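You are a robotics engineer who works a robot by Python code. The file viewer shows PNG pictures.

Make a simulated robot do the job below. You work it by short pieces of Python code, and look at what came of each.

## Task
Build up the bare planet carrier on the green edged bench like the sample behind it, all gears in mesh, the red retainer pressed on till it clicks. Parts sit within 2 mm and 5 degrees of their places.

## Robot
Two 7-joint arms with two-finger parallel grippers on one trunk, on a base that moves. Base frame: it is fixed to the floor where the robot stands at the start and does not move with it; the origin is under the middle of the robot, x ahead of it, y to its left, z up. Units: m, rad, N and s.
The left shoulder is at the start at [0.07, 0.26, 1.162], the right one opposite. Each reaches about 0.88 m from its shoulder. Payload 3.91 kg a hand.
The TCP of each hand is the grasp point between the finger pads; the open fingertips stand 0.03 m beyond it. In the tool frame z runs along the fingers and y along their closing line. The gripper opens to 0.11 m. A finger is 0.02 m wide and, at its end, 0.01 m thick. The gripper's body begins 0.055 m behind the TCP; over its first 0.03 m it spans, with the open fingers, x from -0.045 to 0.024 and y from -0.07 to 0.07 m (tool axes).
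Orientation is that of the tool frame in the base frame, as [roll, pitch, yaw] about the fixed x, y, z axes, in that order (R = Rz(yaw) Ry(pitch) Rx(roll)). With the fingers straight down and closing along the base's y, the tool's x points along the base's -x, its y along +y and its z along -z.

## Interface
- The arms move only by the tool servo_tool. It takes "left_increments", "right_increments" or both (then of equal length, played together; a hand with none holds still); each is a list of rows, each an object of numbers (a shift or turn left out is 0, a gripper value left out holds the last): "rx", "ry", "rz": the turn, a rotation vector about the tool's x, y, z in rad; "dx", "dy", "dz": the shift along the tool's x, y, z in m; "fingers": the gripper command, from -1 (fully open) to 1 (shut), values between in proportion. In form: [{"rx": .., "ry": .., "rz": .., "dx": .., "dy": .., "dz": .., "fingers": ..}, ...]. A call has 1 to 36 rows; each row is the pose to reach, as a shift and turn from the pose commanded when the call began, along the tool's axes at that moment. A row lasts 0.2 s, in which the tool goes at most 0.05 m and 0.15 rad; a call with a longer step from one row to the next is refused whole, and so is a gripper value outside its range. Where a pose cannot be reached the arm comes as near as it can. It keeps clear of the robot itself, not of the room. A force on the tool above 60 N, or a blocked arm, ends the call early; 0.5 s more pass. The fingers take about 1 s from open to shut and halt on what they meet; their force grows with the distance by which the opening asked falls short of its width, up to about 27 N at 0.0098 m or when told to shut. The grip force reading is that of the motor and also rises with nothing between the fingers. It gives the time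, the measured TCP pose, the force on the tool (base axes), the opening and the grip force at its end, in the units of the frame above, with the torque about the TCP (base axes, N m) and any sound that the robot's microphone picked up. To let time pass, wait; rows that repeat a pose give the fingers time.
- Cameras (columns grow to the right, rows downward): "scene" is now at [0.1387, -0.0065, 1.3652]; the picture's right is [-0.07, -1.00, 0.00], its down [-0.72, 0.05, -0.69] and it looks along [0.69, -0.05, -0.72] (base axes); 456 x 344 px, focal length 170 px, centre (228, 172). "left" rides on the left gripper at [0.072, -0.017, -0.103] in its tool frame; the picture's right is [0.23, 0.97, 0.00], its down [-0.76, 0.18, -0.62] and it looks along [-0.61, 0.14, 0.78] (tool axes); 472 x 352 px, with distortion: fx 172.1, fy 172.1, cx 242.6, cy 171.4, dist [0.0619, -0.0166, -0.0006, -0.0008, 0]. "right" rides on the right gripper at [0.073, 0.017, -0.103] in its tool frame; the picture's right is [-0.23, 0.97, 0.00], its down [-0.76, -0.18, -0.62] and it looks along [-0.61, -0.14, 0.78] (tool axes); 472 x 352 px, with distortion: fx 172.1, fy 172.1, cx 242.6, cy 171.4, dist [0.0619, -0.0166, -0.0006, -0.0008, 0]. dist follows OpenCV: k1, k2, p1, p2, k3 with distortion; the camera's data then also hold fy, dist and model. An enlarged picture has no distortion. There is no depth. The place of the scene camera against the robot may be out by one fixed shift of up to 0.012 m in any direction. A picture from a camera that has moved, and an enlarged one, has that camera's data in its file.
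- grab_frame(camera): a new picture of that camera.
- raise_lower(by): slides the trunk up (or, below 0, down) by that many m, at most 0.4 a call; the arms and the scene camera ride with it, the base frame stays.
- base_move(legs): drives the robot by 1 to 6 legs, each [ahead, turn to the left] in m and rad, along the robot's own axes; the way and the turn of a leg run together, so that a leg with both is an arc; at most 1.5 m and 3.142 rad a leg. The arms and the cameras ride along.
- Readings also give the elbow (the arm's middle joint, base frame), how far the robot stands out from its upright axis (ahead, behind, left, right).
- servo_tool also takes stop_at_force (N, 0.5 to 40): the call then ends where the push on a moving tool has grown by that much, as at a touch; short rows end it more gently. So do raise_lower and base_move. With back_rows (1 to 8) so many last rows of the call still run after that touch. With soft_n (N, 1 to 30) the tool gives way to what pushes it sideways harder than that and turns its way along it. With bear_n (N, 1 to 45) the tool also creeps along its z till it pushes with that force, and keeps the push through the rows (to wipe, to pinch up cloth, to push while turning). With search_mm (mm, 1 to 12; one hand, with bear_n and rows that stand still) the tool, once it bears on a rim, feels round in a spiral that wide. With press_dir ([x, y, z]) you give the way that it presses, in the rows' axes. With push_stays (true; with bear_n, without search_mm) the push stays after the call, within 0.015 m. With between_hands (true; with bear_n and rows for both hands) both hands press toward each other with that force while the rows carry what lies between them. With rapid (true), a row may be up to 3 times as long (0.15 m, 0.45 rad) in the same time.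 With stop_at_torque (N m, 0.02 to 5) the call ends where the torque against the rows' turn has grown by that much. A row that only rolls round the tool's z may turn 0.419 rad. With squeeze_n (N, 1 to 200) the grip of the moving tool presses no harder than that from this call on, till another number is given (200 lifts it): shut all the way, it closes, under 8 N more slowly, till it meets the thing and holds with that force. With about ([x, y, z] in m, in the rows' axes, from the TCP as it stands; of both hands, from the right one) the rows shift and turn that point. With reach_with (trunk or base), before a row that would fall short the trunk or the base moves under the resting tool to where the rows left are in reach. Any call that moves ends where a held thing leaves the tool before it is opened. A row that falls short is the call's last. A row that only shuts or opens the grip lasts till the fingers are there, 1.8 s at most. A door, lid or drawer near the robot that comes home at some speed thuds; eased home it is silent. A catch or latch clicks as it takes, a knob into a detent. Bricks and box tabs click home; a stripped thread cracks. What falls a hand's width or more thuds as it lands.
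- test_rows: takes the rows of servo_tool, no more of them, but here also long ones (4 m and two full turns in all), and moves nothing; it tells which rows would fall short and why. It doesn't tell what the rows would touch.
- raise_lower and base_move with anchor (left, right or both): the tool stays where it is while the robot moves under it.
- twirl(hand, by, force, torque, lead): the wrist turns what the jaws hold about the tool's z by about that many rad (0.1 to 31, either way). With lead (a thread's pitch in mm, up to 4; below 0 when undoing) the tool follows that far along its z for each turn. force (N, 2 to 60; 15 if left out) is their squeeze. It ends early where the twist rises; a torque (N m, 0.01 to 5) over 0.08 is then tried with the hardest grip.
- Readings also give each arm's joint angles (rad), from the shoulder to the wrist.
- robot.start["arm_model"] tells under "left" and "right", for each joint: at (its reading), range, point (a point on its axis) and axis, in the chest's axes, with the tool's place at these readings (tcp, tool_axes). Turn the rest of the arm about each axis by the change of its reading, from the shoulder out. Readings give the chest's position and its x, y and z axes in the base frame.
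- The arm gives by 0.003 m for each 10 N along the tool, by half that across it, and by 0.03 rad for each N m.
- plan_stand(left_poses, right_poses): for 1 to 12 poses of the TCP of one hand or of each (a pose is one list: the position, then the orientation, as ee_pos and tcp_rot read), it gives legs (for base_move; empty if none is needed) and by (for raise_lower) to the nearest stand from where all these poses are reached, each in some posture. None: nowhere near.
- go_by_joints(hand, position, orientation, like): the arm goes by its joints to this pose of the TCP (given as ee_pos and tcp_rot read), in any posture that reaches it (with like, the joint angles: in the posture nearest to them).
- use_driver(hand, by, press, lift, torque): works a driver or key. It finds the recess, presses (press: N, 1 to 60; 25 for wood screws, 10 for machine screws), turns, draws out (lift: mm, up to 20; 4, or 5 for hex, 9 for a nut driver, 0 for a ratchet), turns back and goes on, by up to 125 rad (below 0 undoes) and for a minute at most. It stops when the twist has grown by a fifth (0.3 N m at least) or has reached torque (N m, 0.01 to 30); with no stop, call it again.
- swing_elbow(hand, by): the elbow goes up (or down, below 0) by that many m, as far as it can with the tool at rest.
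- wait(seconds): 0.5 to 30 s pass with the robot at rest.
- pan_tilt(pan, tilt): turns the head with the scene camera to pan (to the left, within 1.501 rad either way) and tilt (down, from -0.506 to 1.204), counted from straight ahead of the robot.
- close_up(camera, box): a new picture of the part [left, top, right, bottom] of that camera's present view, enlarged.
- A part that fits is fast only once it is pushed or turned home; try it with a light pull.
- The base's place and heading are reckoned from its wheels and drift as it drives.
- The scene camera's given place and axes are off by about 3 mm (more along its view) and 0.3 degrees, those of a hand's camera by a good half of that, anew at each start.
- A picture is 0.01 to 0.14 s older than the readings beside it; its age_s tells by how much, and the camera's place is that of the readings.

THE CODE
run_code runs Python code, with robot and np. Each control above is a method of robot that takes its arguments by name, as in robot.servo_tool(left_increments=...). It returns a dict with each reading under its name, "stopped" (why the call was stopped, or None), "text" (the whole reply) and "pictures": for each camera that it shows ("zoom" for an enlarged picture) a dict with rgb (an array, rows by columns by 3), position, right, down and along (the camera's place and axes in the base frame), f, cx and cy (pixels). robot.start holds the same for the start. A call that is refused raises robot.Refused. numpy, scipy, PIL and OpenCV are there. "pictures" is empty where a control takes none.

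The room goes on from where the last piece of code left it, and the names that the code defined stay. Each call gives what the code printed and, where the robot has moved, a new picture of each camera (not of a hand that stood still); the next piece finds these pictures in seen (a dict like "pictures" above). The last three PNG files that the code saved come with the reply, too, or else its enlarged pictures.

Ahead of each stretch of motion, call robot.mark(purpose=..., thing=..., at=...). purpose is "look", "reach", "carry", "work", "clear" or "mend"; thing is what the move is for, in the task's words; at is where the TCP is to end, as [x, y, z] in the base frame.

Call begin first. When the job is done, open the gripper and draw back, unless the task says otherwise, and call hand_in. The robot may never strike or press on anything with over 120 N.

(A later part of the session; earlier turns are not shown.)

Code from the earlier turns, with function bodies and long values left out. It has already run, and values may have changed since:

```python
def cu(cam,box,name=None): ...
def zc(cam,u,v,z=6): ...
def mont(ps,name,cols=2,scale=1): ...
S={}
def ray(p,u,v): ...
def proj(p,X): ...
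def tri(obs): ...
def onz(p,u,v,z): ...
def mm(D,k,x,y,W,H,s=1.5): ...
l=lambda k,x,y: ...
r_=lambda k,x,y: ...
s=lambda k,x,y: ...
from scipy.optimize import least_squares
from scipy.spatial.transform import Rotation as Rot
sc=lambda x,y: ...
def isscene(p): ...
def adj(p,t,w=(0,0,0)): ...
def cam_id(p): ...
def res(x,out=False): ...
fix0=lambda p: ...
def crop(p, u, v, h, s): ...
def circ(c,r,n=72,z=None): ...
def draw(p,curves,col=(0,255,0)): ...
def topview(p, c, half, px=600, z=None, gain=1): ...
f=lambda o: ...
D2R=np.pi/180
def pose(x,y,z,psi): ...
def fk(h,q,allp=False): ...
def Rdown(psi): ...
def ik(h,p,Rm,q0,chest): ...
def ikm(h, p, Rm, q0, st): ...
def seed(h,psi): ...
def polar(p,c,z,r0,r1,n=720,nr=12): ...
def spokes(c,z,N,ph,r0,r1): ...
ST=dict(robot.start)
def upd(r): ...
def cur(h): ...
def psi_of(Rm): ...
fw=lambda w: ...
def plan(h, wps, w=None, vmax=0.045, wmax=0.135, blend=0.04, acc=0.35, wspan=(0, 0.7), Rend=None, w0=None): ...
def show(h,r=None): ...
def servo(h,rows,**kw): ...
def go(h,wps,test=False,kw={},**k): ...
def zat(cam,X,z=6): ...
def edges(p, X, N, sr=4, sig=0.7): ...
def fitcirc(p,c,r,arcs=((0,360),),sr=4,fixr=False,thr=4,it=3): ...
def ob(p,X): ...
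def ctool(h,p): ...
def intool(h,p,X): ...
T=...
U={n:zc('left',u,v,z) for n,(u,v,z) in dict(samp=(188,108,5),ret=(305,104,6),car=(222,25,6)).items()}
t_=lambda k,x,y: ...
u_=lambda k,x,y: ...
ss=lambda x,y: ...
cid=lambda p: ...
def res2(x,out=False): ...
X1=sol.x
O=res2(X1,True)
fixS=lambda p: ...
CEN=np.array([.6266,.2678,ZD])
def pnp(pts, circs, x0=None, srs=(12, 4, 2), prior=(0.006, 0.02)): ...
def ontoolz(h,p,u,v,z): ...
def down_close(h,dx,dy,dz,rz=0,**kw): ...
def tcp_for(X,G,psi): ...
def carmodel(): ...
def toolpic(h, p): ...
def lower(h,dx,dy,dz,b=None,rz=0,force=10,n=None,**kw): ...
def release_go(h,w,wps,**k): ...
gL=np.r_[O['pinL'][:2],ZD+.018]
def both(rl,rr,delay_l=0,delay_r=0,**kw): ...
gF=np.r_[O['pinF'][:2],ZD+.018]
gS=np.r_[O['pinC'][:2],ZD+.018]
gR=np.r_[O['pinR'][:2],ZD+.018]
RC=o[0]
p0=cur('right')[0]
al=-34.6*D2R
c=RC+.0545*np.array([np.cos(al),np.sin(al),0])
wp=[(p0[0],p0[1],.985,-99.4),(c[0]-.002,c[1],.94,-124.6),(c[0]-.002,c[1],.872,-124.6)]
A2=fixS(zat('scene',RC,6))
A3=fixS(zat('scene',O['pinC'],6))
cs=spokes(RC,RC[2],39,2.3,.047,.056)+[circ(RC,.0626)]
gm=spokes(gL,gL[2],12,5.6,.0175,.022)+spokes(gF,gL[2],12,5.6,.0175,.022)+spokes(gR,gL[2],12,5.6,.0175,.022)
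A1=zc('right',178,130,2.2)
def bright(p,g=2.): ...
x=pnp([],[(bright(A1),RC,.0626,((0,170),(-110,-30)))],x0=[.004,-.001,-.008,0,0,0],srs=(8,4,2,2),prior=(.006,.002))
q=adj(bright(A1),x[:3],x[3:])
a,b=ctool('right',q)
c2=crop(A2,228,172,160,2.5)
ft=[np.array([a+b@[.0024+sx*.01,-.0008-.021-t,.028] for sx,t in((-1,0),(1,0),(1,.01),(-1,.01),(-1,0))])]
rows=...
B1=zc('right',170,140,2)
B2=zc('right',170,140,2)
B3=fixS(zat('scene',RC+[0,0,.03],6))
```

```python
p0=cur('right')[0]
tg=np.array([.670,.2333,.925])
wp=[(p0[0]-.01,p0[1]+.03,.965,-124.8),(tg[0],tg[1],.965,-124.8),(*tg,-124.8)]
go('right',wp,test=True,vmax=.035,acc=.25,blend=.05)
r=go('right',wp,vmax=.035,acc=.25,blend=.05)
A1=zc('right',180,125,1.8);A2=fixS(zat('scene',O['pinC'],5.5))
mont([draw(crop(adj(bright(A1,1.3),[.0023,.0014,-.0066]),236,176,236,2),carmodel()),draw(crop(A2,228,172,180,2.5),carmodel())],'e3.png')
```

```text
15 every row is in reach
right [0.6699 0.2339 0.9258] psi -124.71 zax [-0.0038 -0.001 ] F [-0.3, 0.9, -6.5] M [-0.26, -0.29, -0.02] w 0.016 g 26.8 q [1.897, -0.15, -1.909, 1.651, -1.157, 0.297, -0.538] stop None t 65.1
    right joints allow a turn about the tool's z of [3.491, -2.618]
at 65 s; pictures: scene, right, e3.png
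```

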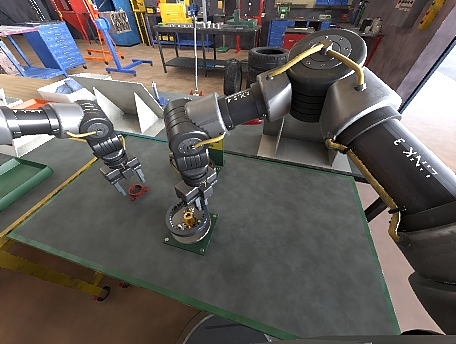

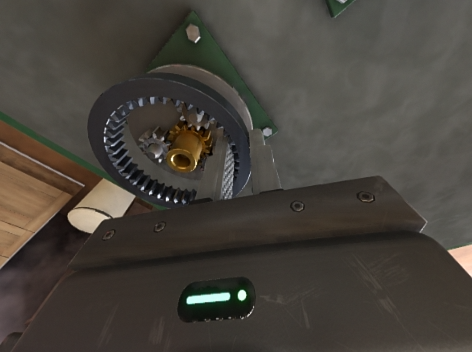

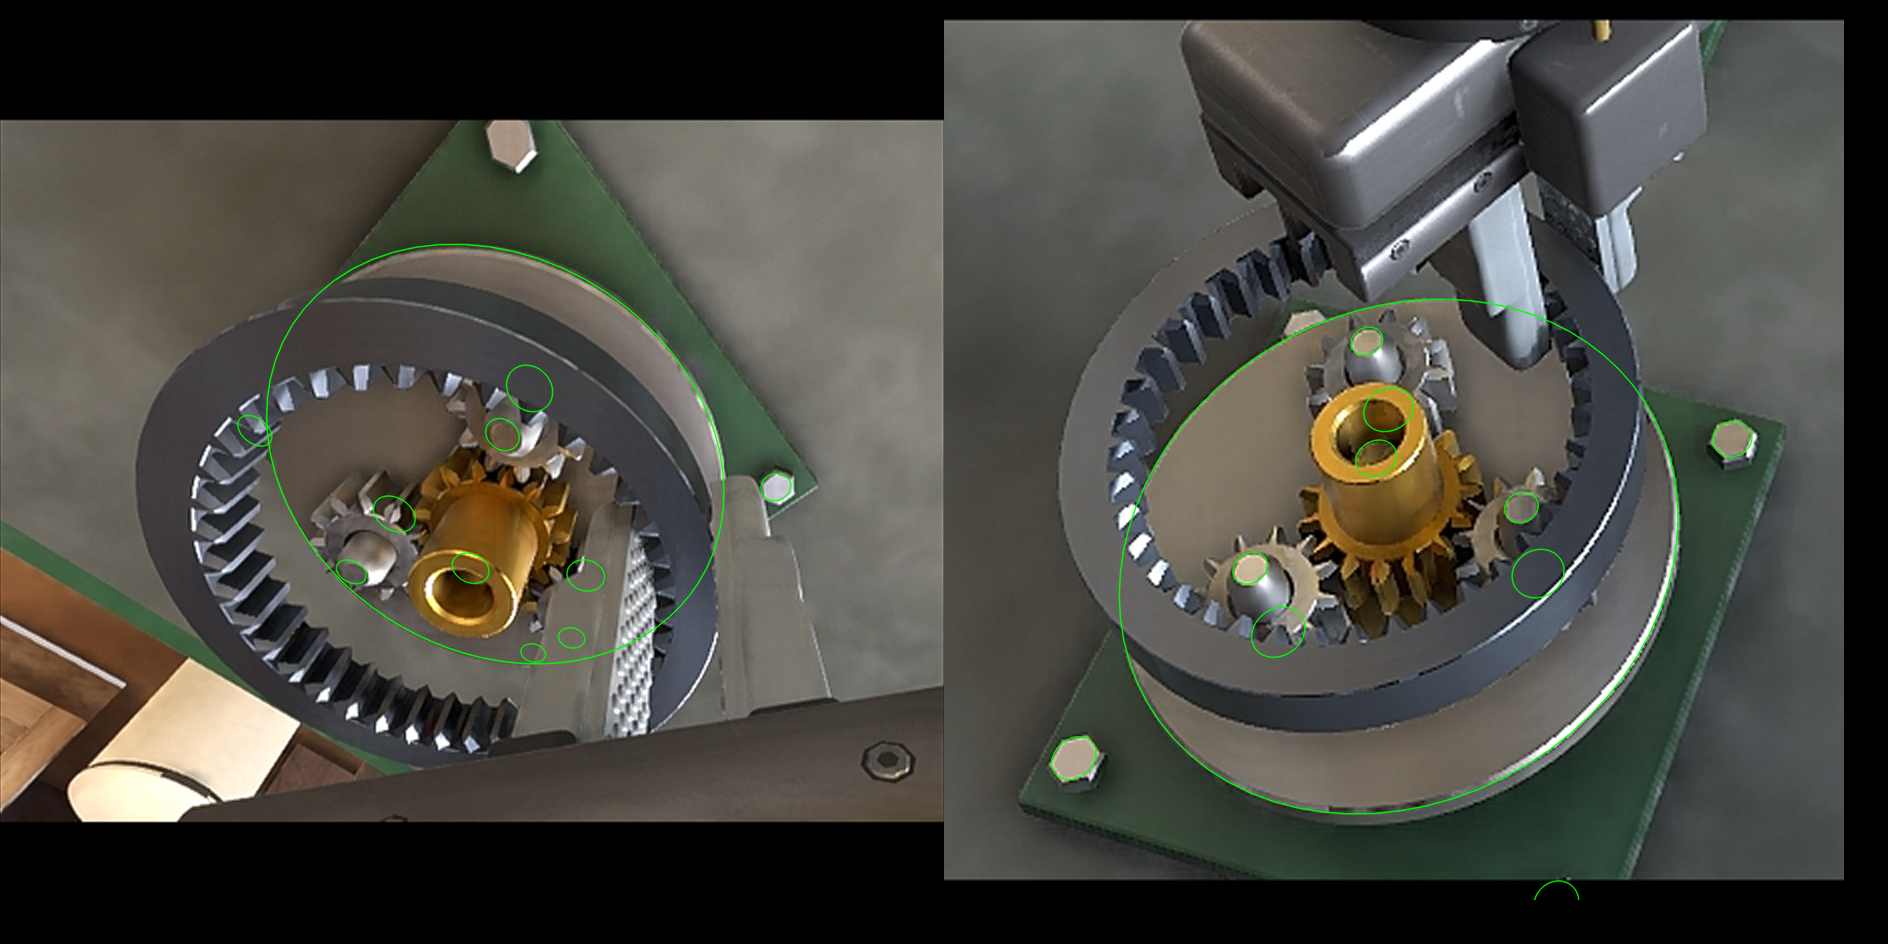

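```python
c1=crop(A1,236,176,236,2);A5=bright(zc('right',170,135,2.2),1.5);A6=zc('right',180,140,5);A7=zc('right',220,90,3)
hubT=np.r_[O['pinC'][:2],.9]
o=fitcirc(A2,hubT,.0083,sr=3);print(o)
x=pnp([(c1,510,142,O['bBL']),(c1,777,491,O['bBR'])],[(A7,CEN,.0648,((-45,60),)),(A6,O['pinL'],.0036,((0,360),)),(A6,O['pinF'],.0036,((0,360),)),(A6,o[0],.0083,((0,360),))],x0=[.0023,.0014,-.0066,0,0,0],srs=(6,3,2),prior=(.006,.004))
q=adj(A5,x[:3],x[3:]);a,b=ctool('right',q);print(a,b[:,2],psi_of(b))
def fit3d(views,c0,r,srs=(8,4,2,1.5),tprior=.02):
    y=np.r_[c0,0,0]
    def pts(y,N,r): return y[:3]+r*N@Rot.from_rotvec([y[3],y[4],0]).as_matrix().T
    for sr in srs:
        E=[]
        for p,arcs,*rr in views:
            rr=rr[0] if rr else r
            an=np.concatenate([np.arange(u,v,2.) for u,v in arcs])*D2R;N=np.c_[np.cos(an),np.sin(an),0*an]
            m,n,st=edges(p,pts(y,N,rr),N,sr);H,W=p['rgb'].shape[:2]
            ok=(st>3)&(m[:,0]>3)&(m[:,0]<W-3)&(m[:,1]>3)&(m[:,1]<H-3);E.append((p,N[ok],m[ok],n[ok],rr))
        fn=lambda y:np.concatenate([((proj(p,pts(y,N,rr))-m)*n).sum(1) for p,N,m,n,rr in E]+[y[3:]/tprior])
        s_=least_squares(fn,y,x_scale=1e-3,loss='cauchy',f_scale=.6);y=s_.x
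    print('fit3d',y,[len(e[1]) for e in E],np.median(abs(s_.fun)).round(2));return y
g0=a+b@[.0022,-.0555,.0135];print(g0)
y=fit3d([(q,((-20,180),(-100,-50))),(A2,((60,325),))],g0,.0626)
y1=fit3d([(q,((-20,180),(-100,-50))),(A2,((60,325),))],y[:3],.0626,srs=(2,1.5),tprior=1e-4)
g=y[:3]
cs=spokes(g,g[2],39,20.6,.053,.058)+[circ(g,.0626)]
mont([draw(topview(q,g,.07,900),cs),draw(topview(bright(A2,1.3),g,.07,900),cs)],'e2.png')
print('move world',CEN+[0,0,.018]-g,'tool',b.T@((CEN-g)*[1,1,0]))
```

```text
(array([0.6262, 0.2668, 0.9   ]), 0.00772, 0.28, 120)
pnp [ 0.0023  0.002  -0.0062  0.0041 -0.0016  0.0018] pt res [-0.9  0.3  0.6 -0.5] edges 105 rms 0.44
[0.6718 0.2364 0.92  ] [-0.0041  0.0022 -1.    ] -124.59933699851562
[0.6274 0.2697 0.9068]
fit3d [ 0.6272  0.2705  0.9047 -0.0011  0.0007] [120, 132] 0.25
fit3d [ 0.6272  0.2704  0.9047 -0.      0.    ] [118, 133] 0.24
move world [-0.0006 -0.0027 -0.0352] tool [-0.0025  0.001  -0.    ]
at 65 s; pictures: e2.png
```

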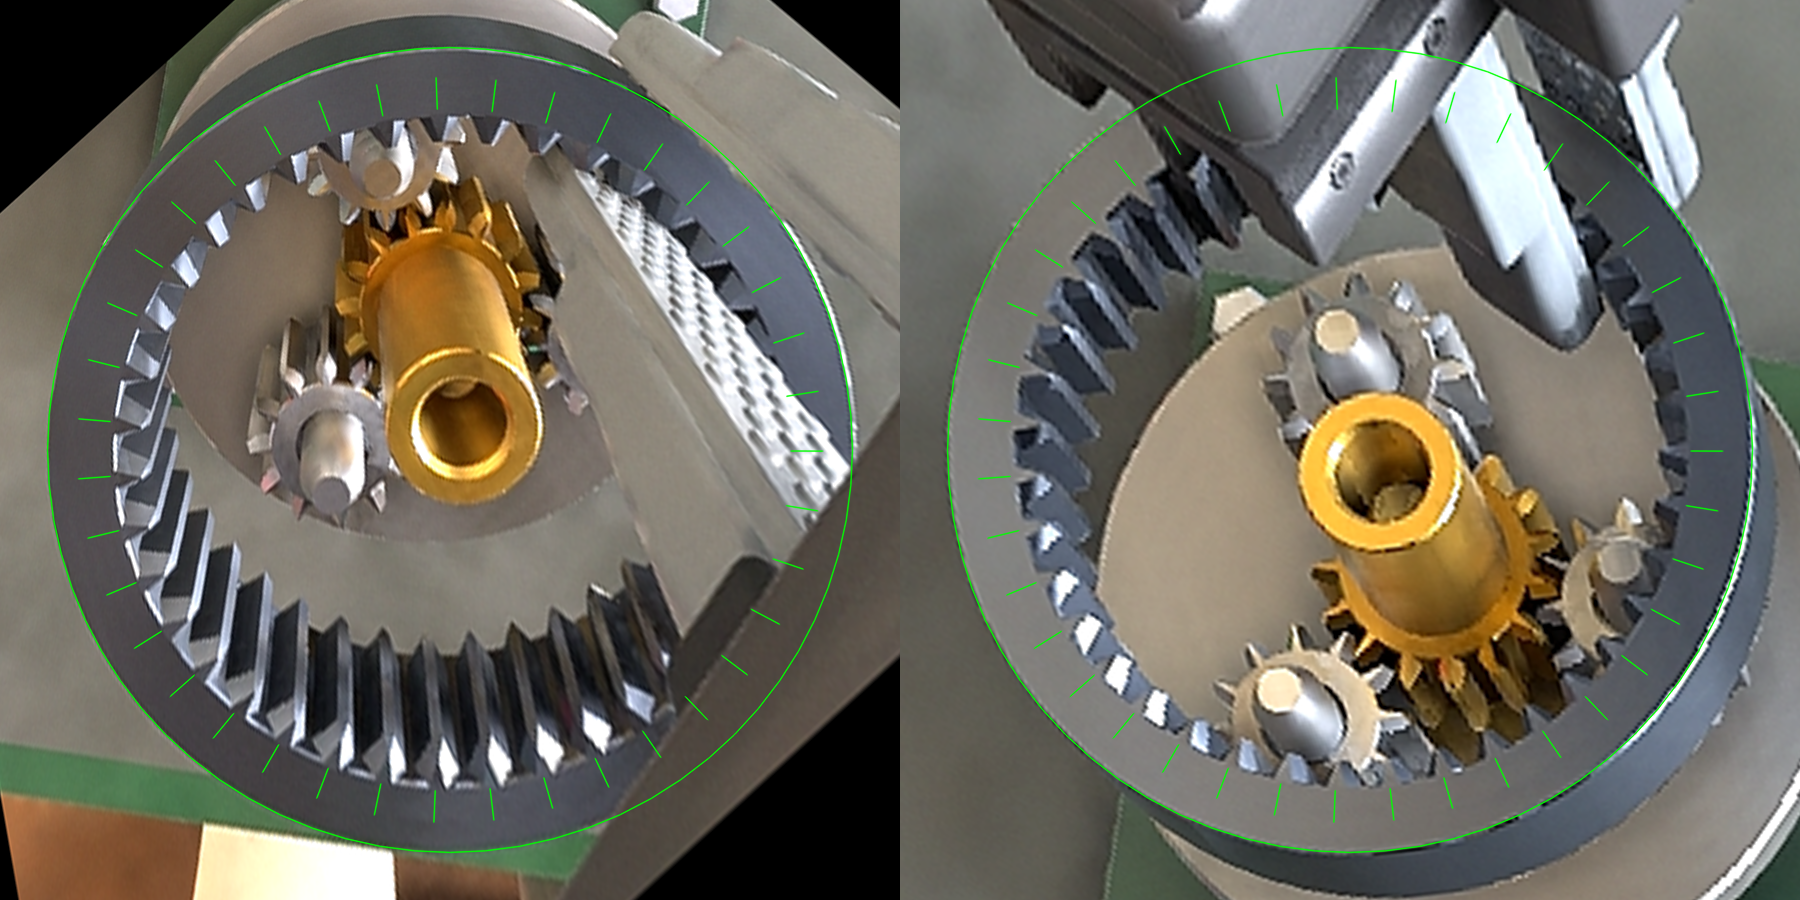

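```python
r=servo('right',[dict(dx=-.0012,dy=.0005,dz=.004),dict(dx=-.0025,dy=.001,dz=.010),dict(dx=-.0025,dy=.001,dz=.014)])
A2=fixS(zat('scene',O['pinC'],6));A5=bright(zc('right',170,135,2.2),1.5);A6=zc('right',175,148,5);A7=zc('right',215,92,3)
x=pnp([],[(A7,CEN,.0648,((-35,45),)),(A6,O['pinL'],.0036,((0,360),)),(A6,O['pinF'],.0036,((0,360),)),(A6,o[0],.0083,((0,360),))],x0=x,srs=(8,4,2),prior=(.006,.003))
q=adj(A5,x[:3],x[3:]);a,b=ctool('right',q);print(a,b[:,2],psi_of(b))
y=fit3d([(q,((-20,180),(-100,-50))),(A2,((60,325),))],CEN+[0,0,.0392],.0626,tprior=.003);g=y[:3]
print([fitcirc(A2,O[k],.0036,sr=2)[0]-O[k] for k in('pinL','pinF','pinR')])
print('move world',CEN+[0,0,.018]-g,'tool',b.T@((CEN-g)*[1,1,0]))
cs=spokes(g,g[2],39,20.6,.053,.058)+[circ(g,.0626)]+[circ(O[k],.0036) for k in('pinL','pinF','pinR')]
mont([draw(topview(q,g,.07,800),cs),draw(topview(bright(A2,1.3),g,.07,800),cs)],'e2.png')
```

```text
right [0.6675 0.2298 0.913 ] psi -124.82 zax [-0.0038 -0.001 ] F [0.7, 0.2, -6.3] M [-0.22, -0.29, 0.0] w 0.016 g 27.4 q [1.871, -0.147, -1.923, 1.662, -1.147, 0.267, -0.531] stop None t 66.1
    right joints allow a turn about the tool's z of [3.491, -2.618]
pnp [ 0.0031  0.002  -0.0068  0.0057 -0.0007 -0.0033] pt res [] edges 89 rms 0.59
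[0.6703 0.2326 0.9067] [-0.0051  0.0031 -1.    ] -124.91029568552504
fit3d [ 0.6254  0.2672  0.8912 -0.0063  0.0005] [121, 133] 0.25
[array([-0.0004, -0.0004,  0.    ]), array([-0.0006, -0.0001,  0.    ]), array([-0.0004, -0.0002,  0.    ])]
move world [ 0.0012  0.0006 -0.0217] tool [ 0.0012  0.0006 -0.    ]
at 66 s; pictures: scene, right, e2.png
```

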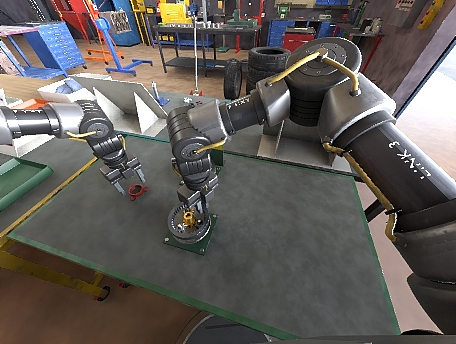

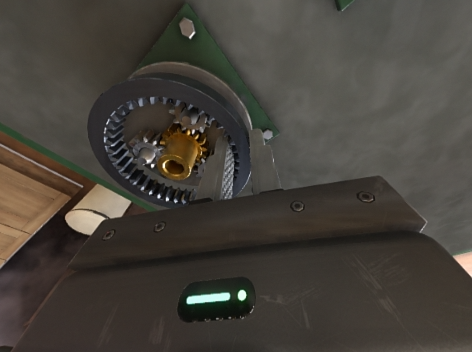

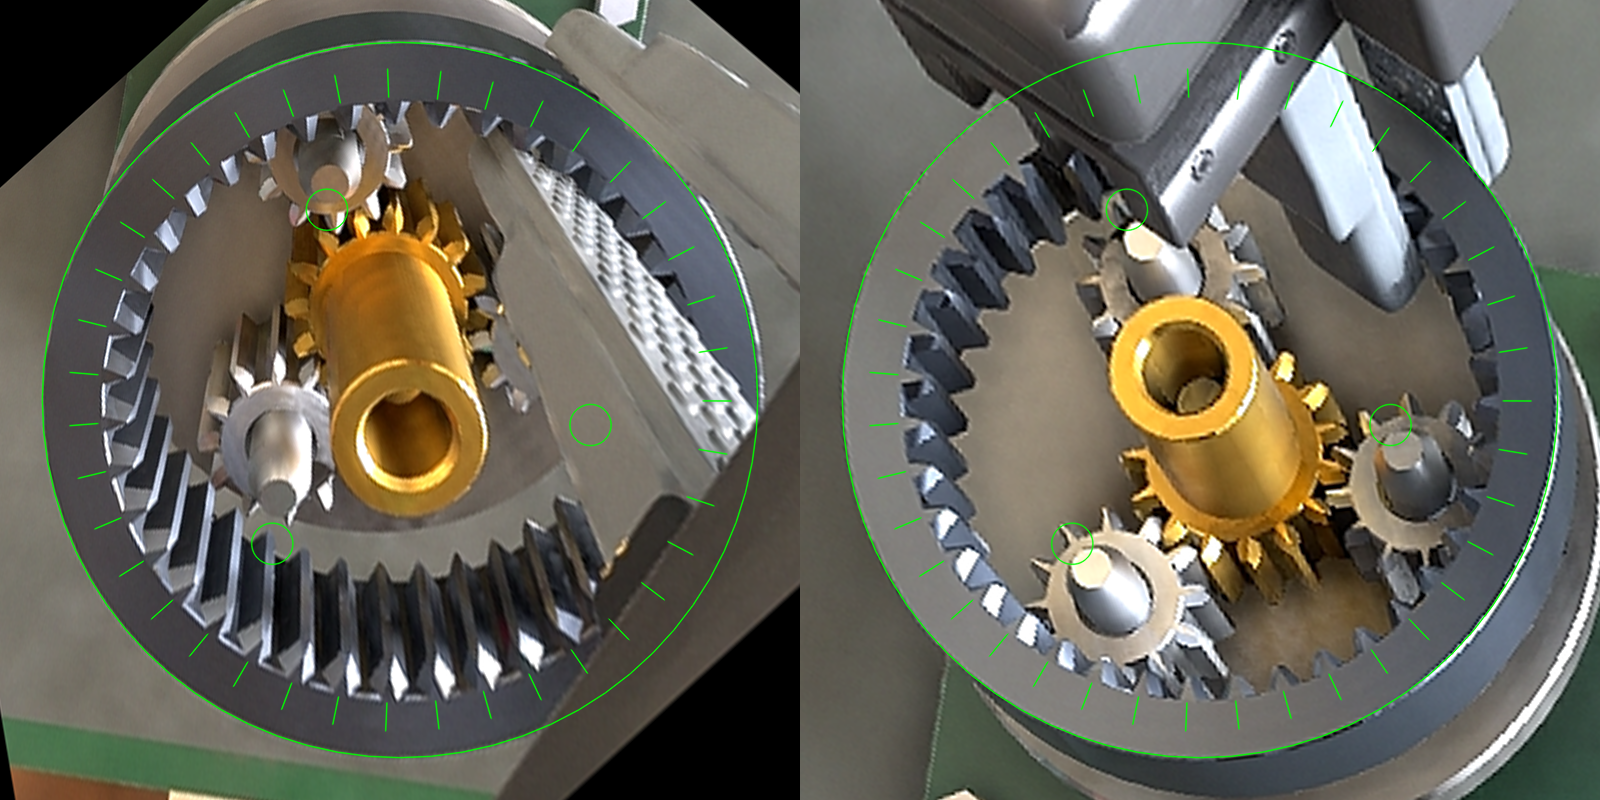

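```python
r=lower('right',.0008,.0004,.025,b,rz=-.003,force=6,n=8)
A2=fixS(zat('scene',O['pinC'],6));A5=bright(zc('right',170,135,2.2),1.5)
mont([A5,draw(A2,[circ(gS,.0626)])],'e2.png',2,1.8)
```

```text
right [0.669  0.2311 0.8939] psi -124.82 zax [-0.0074  0.0027] F [1.4, 0.6, -4.9] M [-0.21, -0.17, -0.01] w 0.0158 g 26.8 q [1.833, -0.152, -1.946, 1.651, -1.133, 0.23, -0.538] stop stopped in row 8 (right hand): the force on the tool changed by as much as was asked; the commanded pose now lies on the row's line, as far along as the tool got t 68.3
    right joints allow a turn about the tool's z of [3.491, -2.618]
    stopped in row 8 (right hand) the force on the tool changed by as much as was asked; the commanded pose now lies on the row's line, as far along as the tool got
at 68 s; pictures: scene, right, e2.png
```

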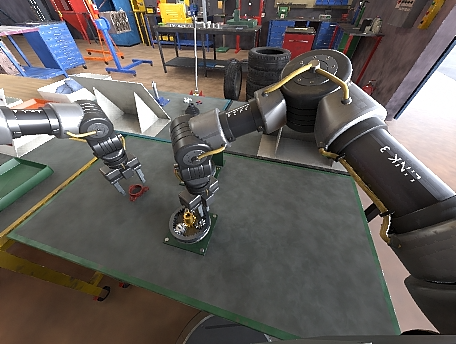

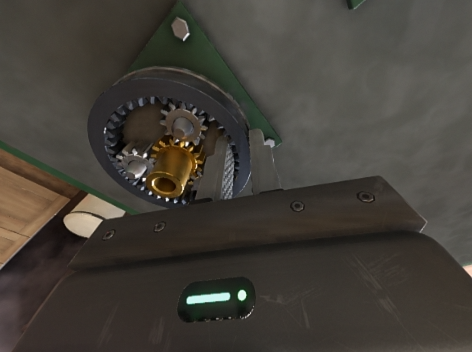

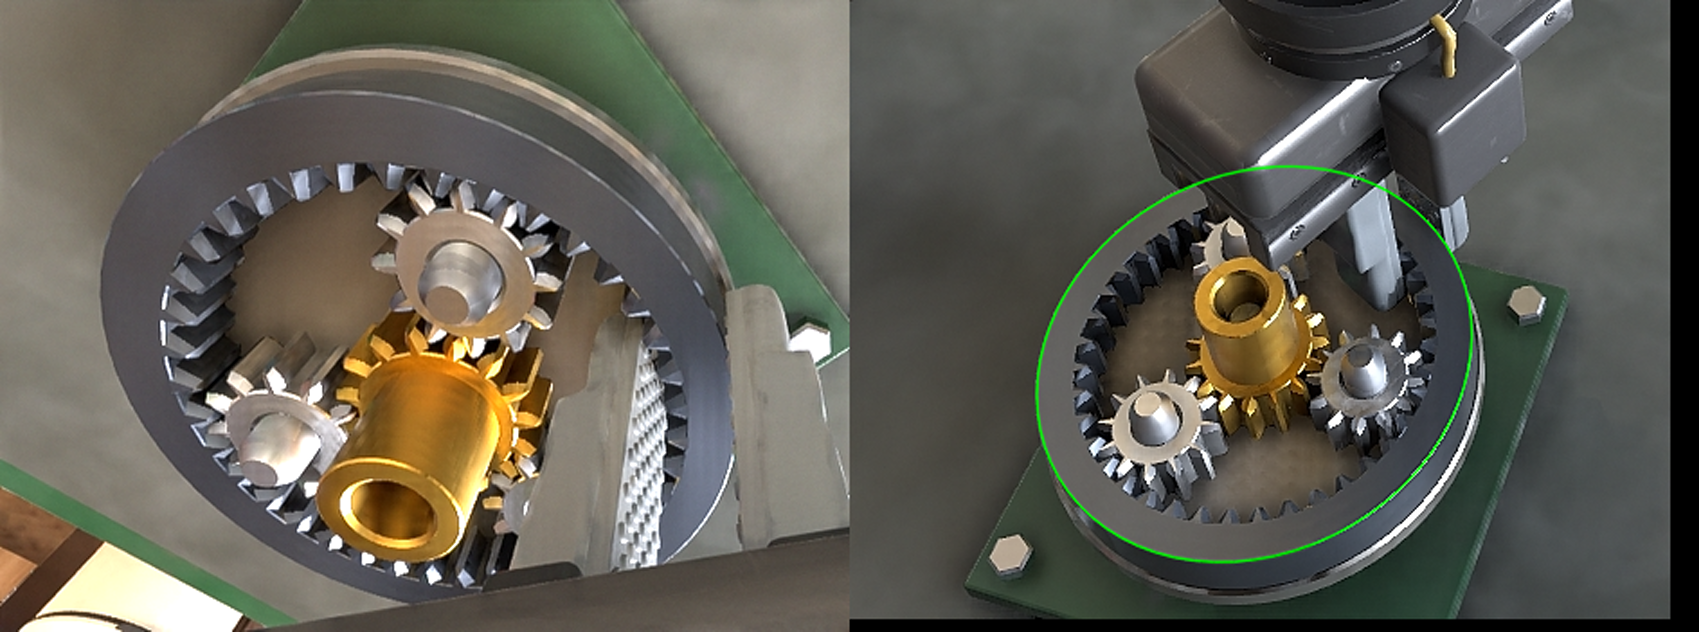

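```python
A1=zc('left',241,130,3.6);RT=np.array([.7523,.5287,.8282]);A2=fixS(zat('scene',RT,6))
print(fitcirc(A2,RT,.0228,sr=2,arcs=((-170,90),)))
tp=toolpic('left',A1);a,b=ctool('left',A1);print(a,b[:,2])
c0=onz(toolpic('left',robot.grab_frame(camera='left')['pictures']['left']),243.5,141,-.043)
for z in(.040,.043,.046):
    c0=onz(*ob(tp,c0),-z);o=fitcirc(tp,c0,.0228,sr=6,it=4);c0=o[0];print(o,fitcirc(tp,c0,.0261,sr=3))
c0=onz(*ob(tp,c0),-.043)
def retmodel(c0,ph,dz=.012):
    lug=[c0+[.0343*np.cos(a),.0343*np.sin(a),-dz] for a in np.radians(ph+np.array([0,120,240]))]
    return [circ(c0,.0228),circ(c0,.0261),circ(c0-[0,0,dz],.0265)]+[circ(k,.0066) for k in lug]+[circ(k,.0115) for k in lug]
mont([draw(crop(tp,236,176,176,2.3),retmodel(c0,180)),draw(topview(tp,c0-[0,0,.012],.05,800),retmodel(c0,180)[2:]),crop(A2,228,172,100,4)],'e2.png',2)
```

```text
(array([0.752 , 0.5288, 0.8282]), 0.02299, 0.24, 87)
[0.7543 0.5263 0.8757] [ 0.0009 -0.0062 -1.    ]
(array([ 0.0048,  0.0015, -0.04  ]), 0.02371, 0.38, 93) (array([ 0.0054,  0.0014, -0.04  ]), 0.02639, 0.44, 86)
(array([ 0.0084,  0.0024, -0.043 ]), 0.02242, 0.01, 120) (array([ 0.0084,  0.0024, -0.043 ]), 0.02607, 0.01, 120)
(array([ 0.01  ,  0.0028, -0.046 ]), 0.02288, 0.01, 120) (array([ 0.01  ,  0.0028, -0.046 ]), 0.02659, 0.17, 120)
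at 68 s; pictures: e2.png
```

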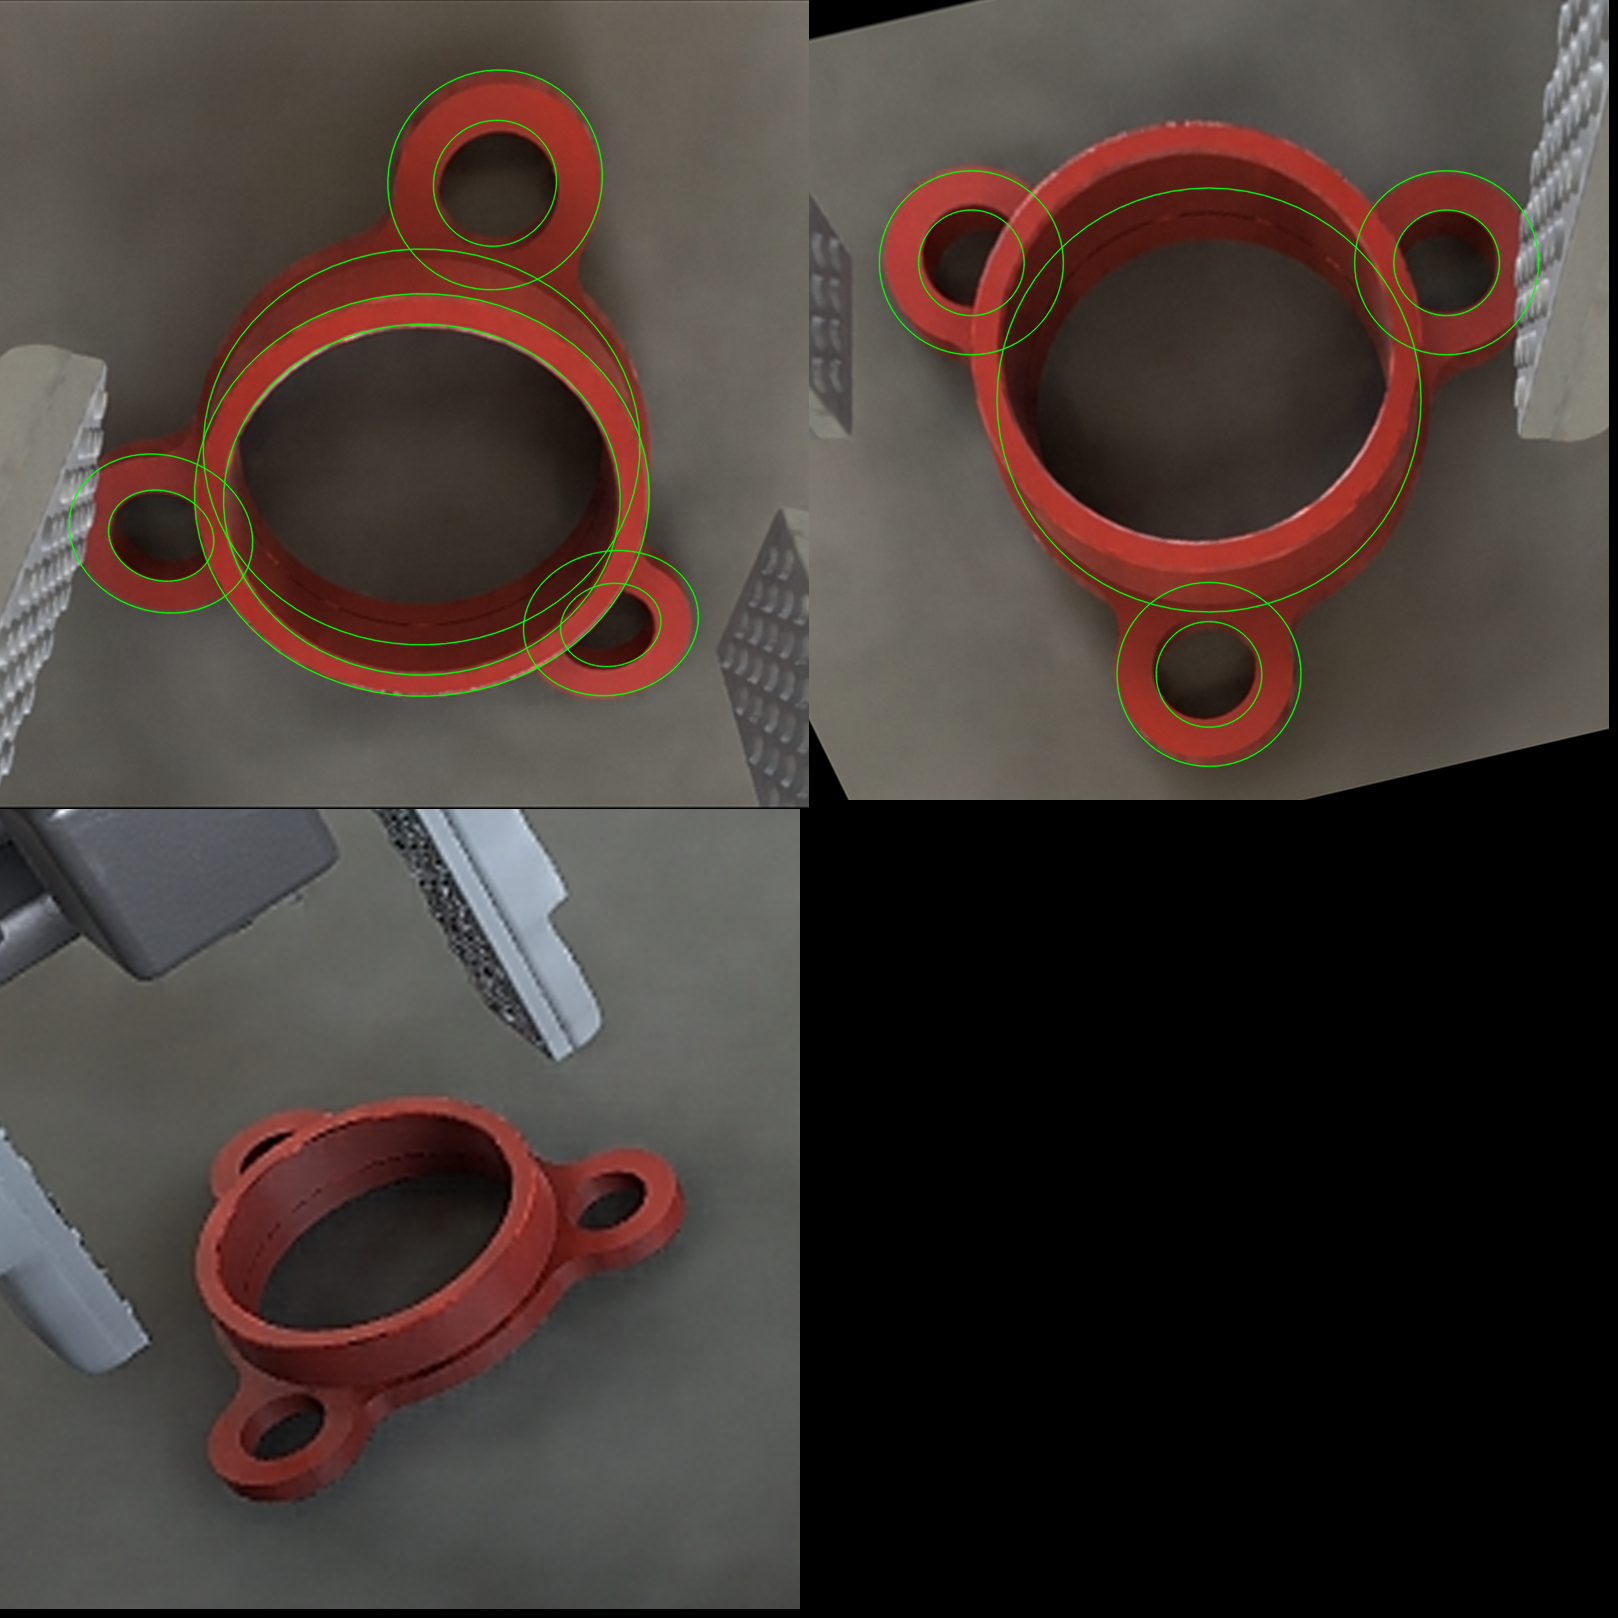

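```python
c2=crop(A2,228,172,100,4);ch=crop(A1,236,176,176,2.3)
F1=ontoolz('left',ch,716,652,.034);print(F1,ontoolz('left',ch,780,511,.034),ontoolz('left',ch,106,365,.034))
uvr=proj(tp,[.0084,.0024,-.043])[0]
def fn(t):
    q=adj(A1,t);a,b=ctool('left',q)
    return np.r_[proj(q,[.752,.5288,.8282])[0]-uvr,(proj(c2,a+b@F1)[0]-[556,251])/4,(proj(c2,a+b@[F1[0],.0048-F1[1],F1[2]])[0]-[150,536])/4]
s_=least_squares(fn,np.zeros(3),x_scale=1e-3);print(s_.x,s_.fun,intool('left',adj(A1,s_.x),np.array([.752,.5288,.8282])))
# sample retainer's collar height
sc_=O['sS'].copy()
Us=adj(U['samp'],X1[24:27],X1[27:30]);Ts=fixS(T['samp']);Ss=adj(S['samp'],X1[:3],X1[3:6])
ys=fit3d([(Us,((0,260),)),(Ts,((60,300),)),(Ss,((70,300),))],np.r_[sc_[:2],.8875],.0228,srs=(2.5,2,1.5),tprior=.001)
ims=[]
for p_ in(Us,Ts):
    u,v=proj(p_,ys[:3])[0];ims.append(draw(crop(p_,u,v,110,3.5),retmodel(ys[:3],21,.011)[:2]))
mont(ims,'e3.png')
```

```text
[-0.0133  0.0386  0.034 ] [0.0058 0.0388 0.034 ] [ 0.006  -0.0338  0.034 ]
[-0.      0.0113 -0.0043] [-0.0743 -0.0582 -0.4999  0.843   0.2876 -0.6655] [-0.0085  0.0024  0.0432]
fit3d [ 0.8666  0.2908  0.8878  0.0002 -0.0001] [130, 120, 115] 0.24
at 68 s; pictures: e3.png
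```

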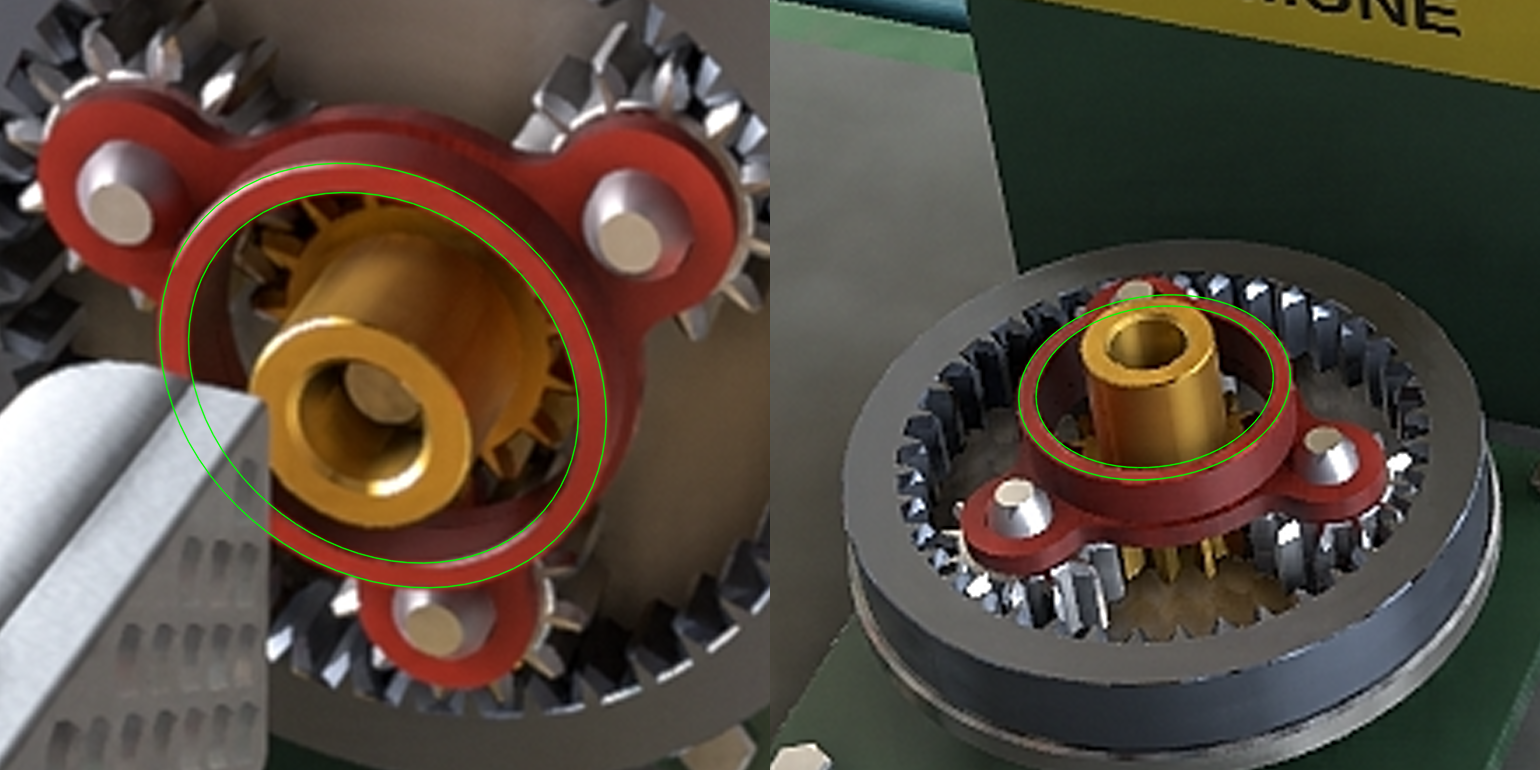

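```python
p0=cur('right')[0]
robot.mark(purpose='clear',thing='ring gear',at=[.72,-.04,1.0])
r=servo('right',[dict(fingers=fw(.025))])
r=go('right',[(p0[0],p0[1],.985,-124.8),(.72,-.04,1.0,-124.8)],w=.11,wspan=(.4,1))
robot.mark(purpose='reach',thing='red retainer',at=[.752,.5255,.8576])
r=down_close('left',-.002,0,.018)
B5=toolpic('left',zc('left',243,140,3.4));B2=fixS(zat('scene',RT,6));A3=fixS(zat('scene',O['pinC'],6))
for z in(.024,.026):
    o_=fitcirc(B5,np.array([.0065,.0024,-z]),.0261,sr=6,it=4);print(o_,fitcirc(B5,o_[0],.0224,sr=2))
print(fitcirc(A3,gS,.0626,sr=3),[fitcirc(A3,k,.0123,sr=2)[0]-k for k in(gL,gR)])
mont([draw(crop(B5,236,176,176,2.2),retmodel(o_[0],180,.011)),crop(B2,228,172,100,3.8),crop(A3,228,172,150,2.6)],'e2.png',2)
```

```text
right [0.668  0.2297 0.894 ] psi -124.82 zax [-0.0074  0.0027] F [-0.2, -0.9, 0.1] M [0.01, 0.02, -0.02] w 0.0248 g 0.1 q [1.831, -0.15, -1.946, 1.653, -1.133, 0.229, -0.538] stop None t 69.2
    left_mean force [-0.04, -0.06, 0.17]
    right_mean force [0.66, 0.1, -0.85]
    right joints allow a turn about the tool's z of [3.491, -2.618]
right [ 0.7207 -0.0393  0.997 ] psi -124.77 zax [0.0038 0.001 ] F [0.1, -0.2, 0.0] M [0.03, 0.0, 0.0] w 0.1097 g 0.0 q [2.136, 0.567, -2.025, 2.149, -1.203, 0.318, -0.81] stop None t 72.5
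    right joints allow a turn about the tool's z of [3.84, -2.094]
left [0.7514 0.5241 0.8573] psi -120.99 zax [-0.0004 -0.0056] F [-0.3, -1.2, 0.4] M [0.02, 0.01, -0.02] w 0.0511 g 27.4 q [1.796, 0.553, -2.197, 1.464, -1.08, 0.244, 0.18] stop None t 74.6
    left joints allow a turn about the tool's z of [3.316, -2.967]
(array([ 0.005 ,  0.0021, -0.024 ]), 0.02585, 0.02, 119) (array([ 0.005 ,  0.0022, -0.024 ]), 0.02222, 0.02, 120)
(array([ 0.0063,  0.0024, -0.026 ]), 0.02626, 0.02, 120) (array([ 0.0062,  0.0025, -0.026 ]), 0.02255, 0.02, 120)
(array([0.6268, 0.2676, 0.8695]), 0.06296, 0.27, 119) [array([ 0.0006, -0.    ,  0.    ]), array([0.0004, 0.0004, 0.    ])]
at 75 s; pictures: scene, right, left, e2.png
```

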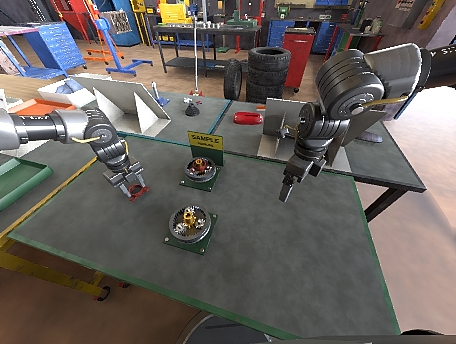

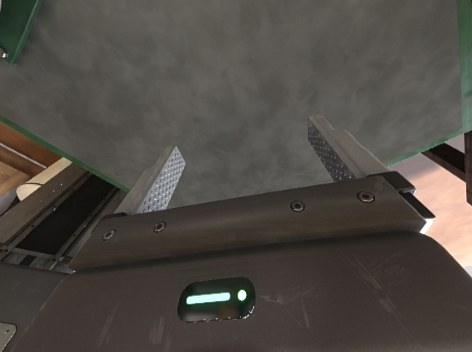

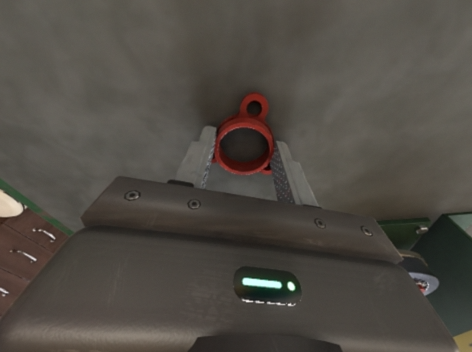

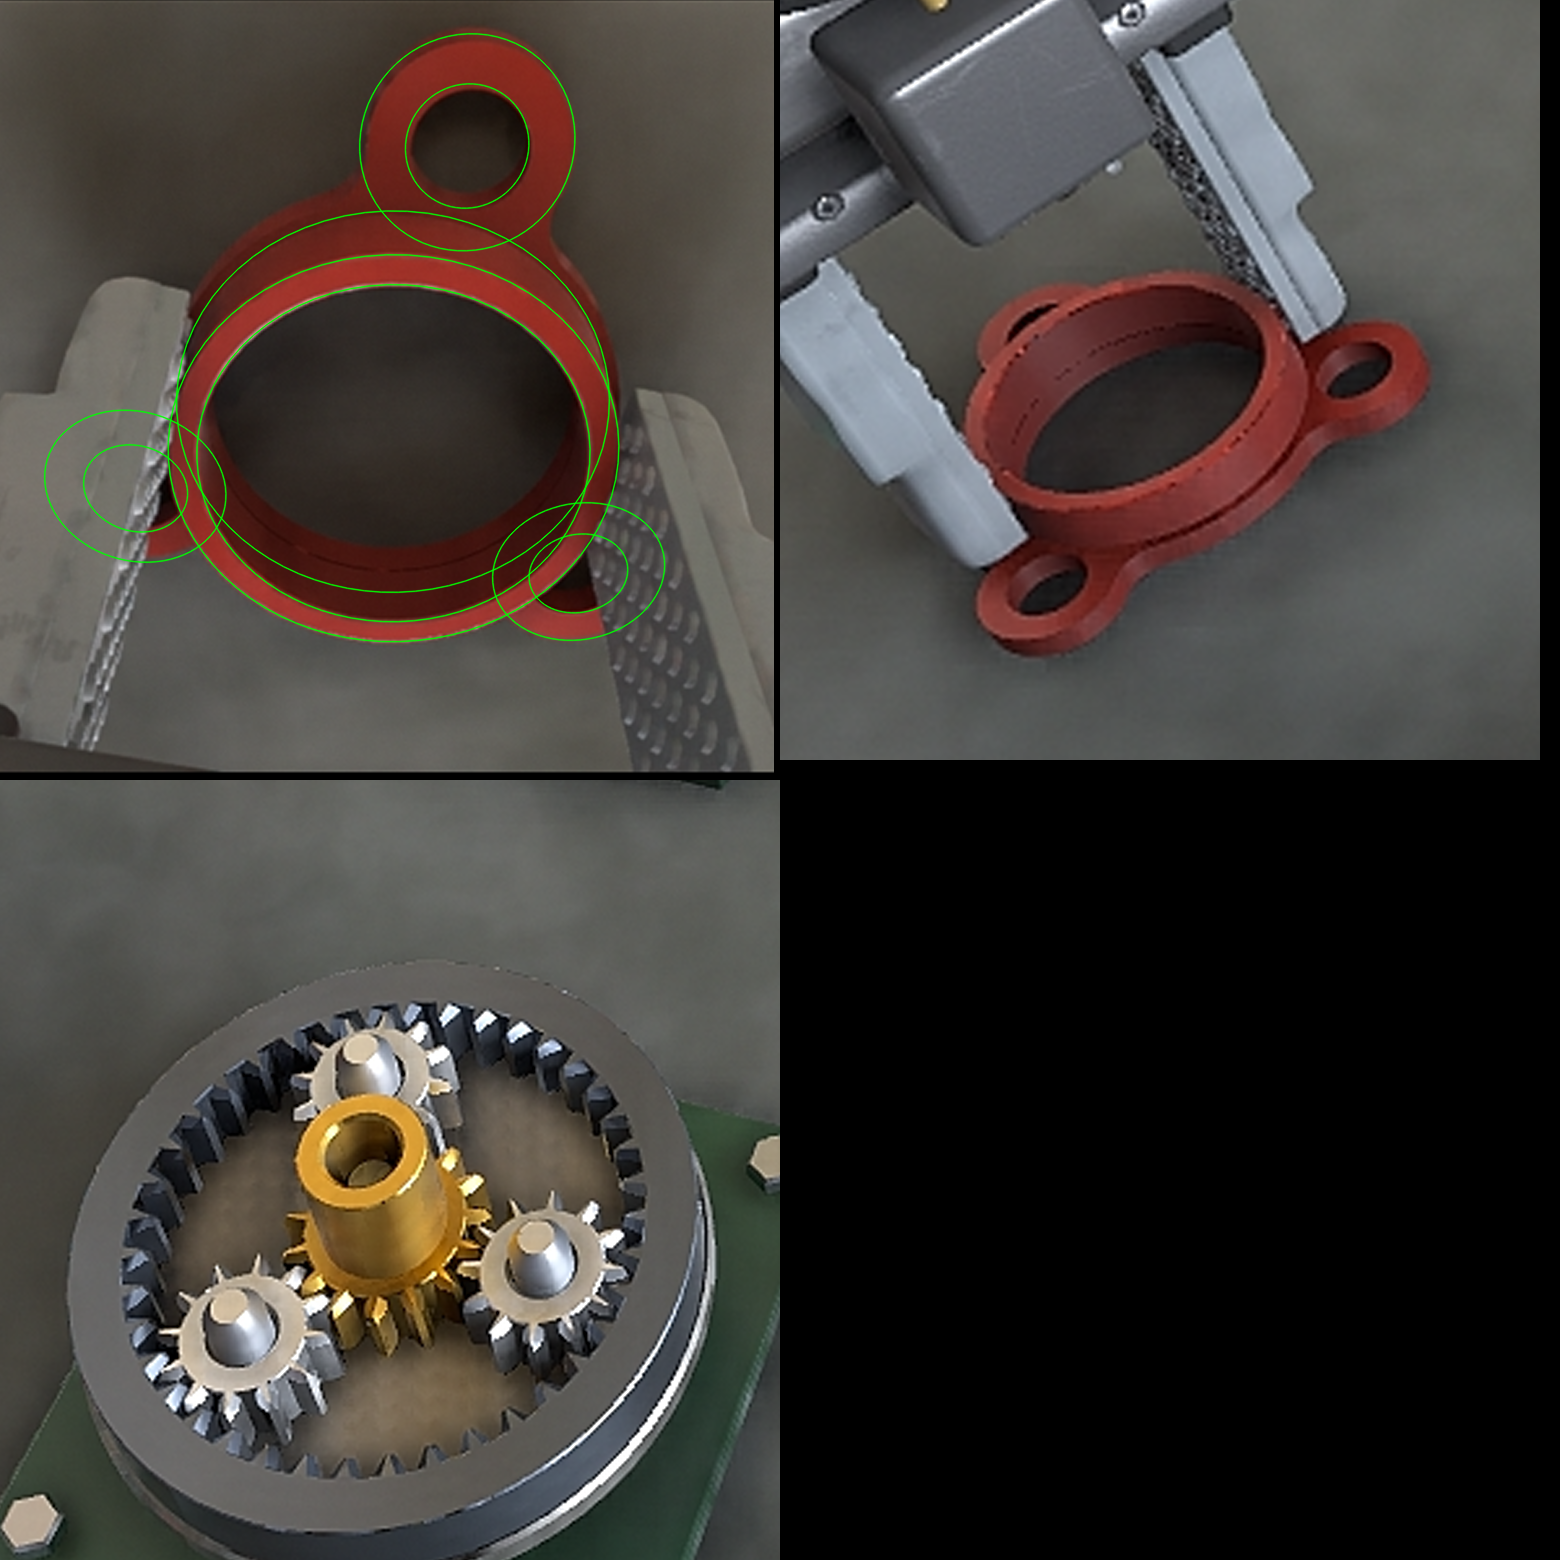

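```python
p0=cur('left')[0]
tg=np.array([.6278,.2634,.938])
wp=[(p0[0]-.01,p0[1]-.02,.975,-125),(tg[0],tg[1],.978,-159.5),(*tg,-159.5)]
go('left',wp,test=True,blend=.045)
robot.mark(purpose='carry',thing='red retainer',at=[.6278,.2634,.92])
r=go('left',wp,blend=.045)
A1=zc('left',242,130,2);A2=fixS(zat('scene',O['pinC'],6))
mont([draw(crop(adj(A1,[-.002,.008,-.004]),236,176,236,2),carmodel()),draw(crop(A2,228,172,150,3),carmodel())],'e3.png')
```

```text
12 every row is in reach
left [0.6287 0.2629 0.9371] psi -159.37 zax [0.0051 0.0036] F [0.5, 0.5, -1.3] M [-0.03, 0.0, 0.01] w 0.0511 g 27.0 q [1.955, 0.199, -1.929, 2.126, -1.145, 0.176, 0.494] stop None t 77.5
    left joints allow a turn about the tool's z of [3.491, -2.443]
at 78 s; pictures: scene, left, e3.png
```

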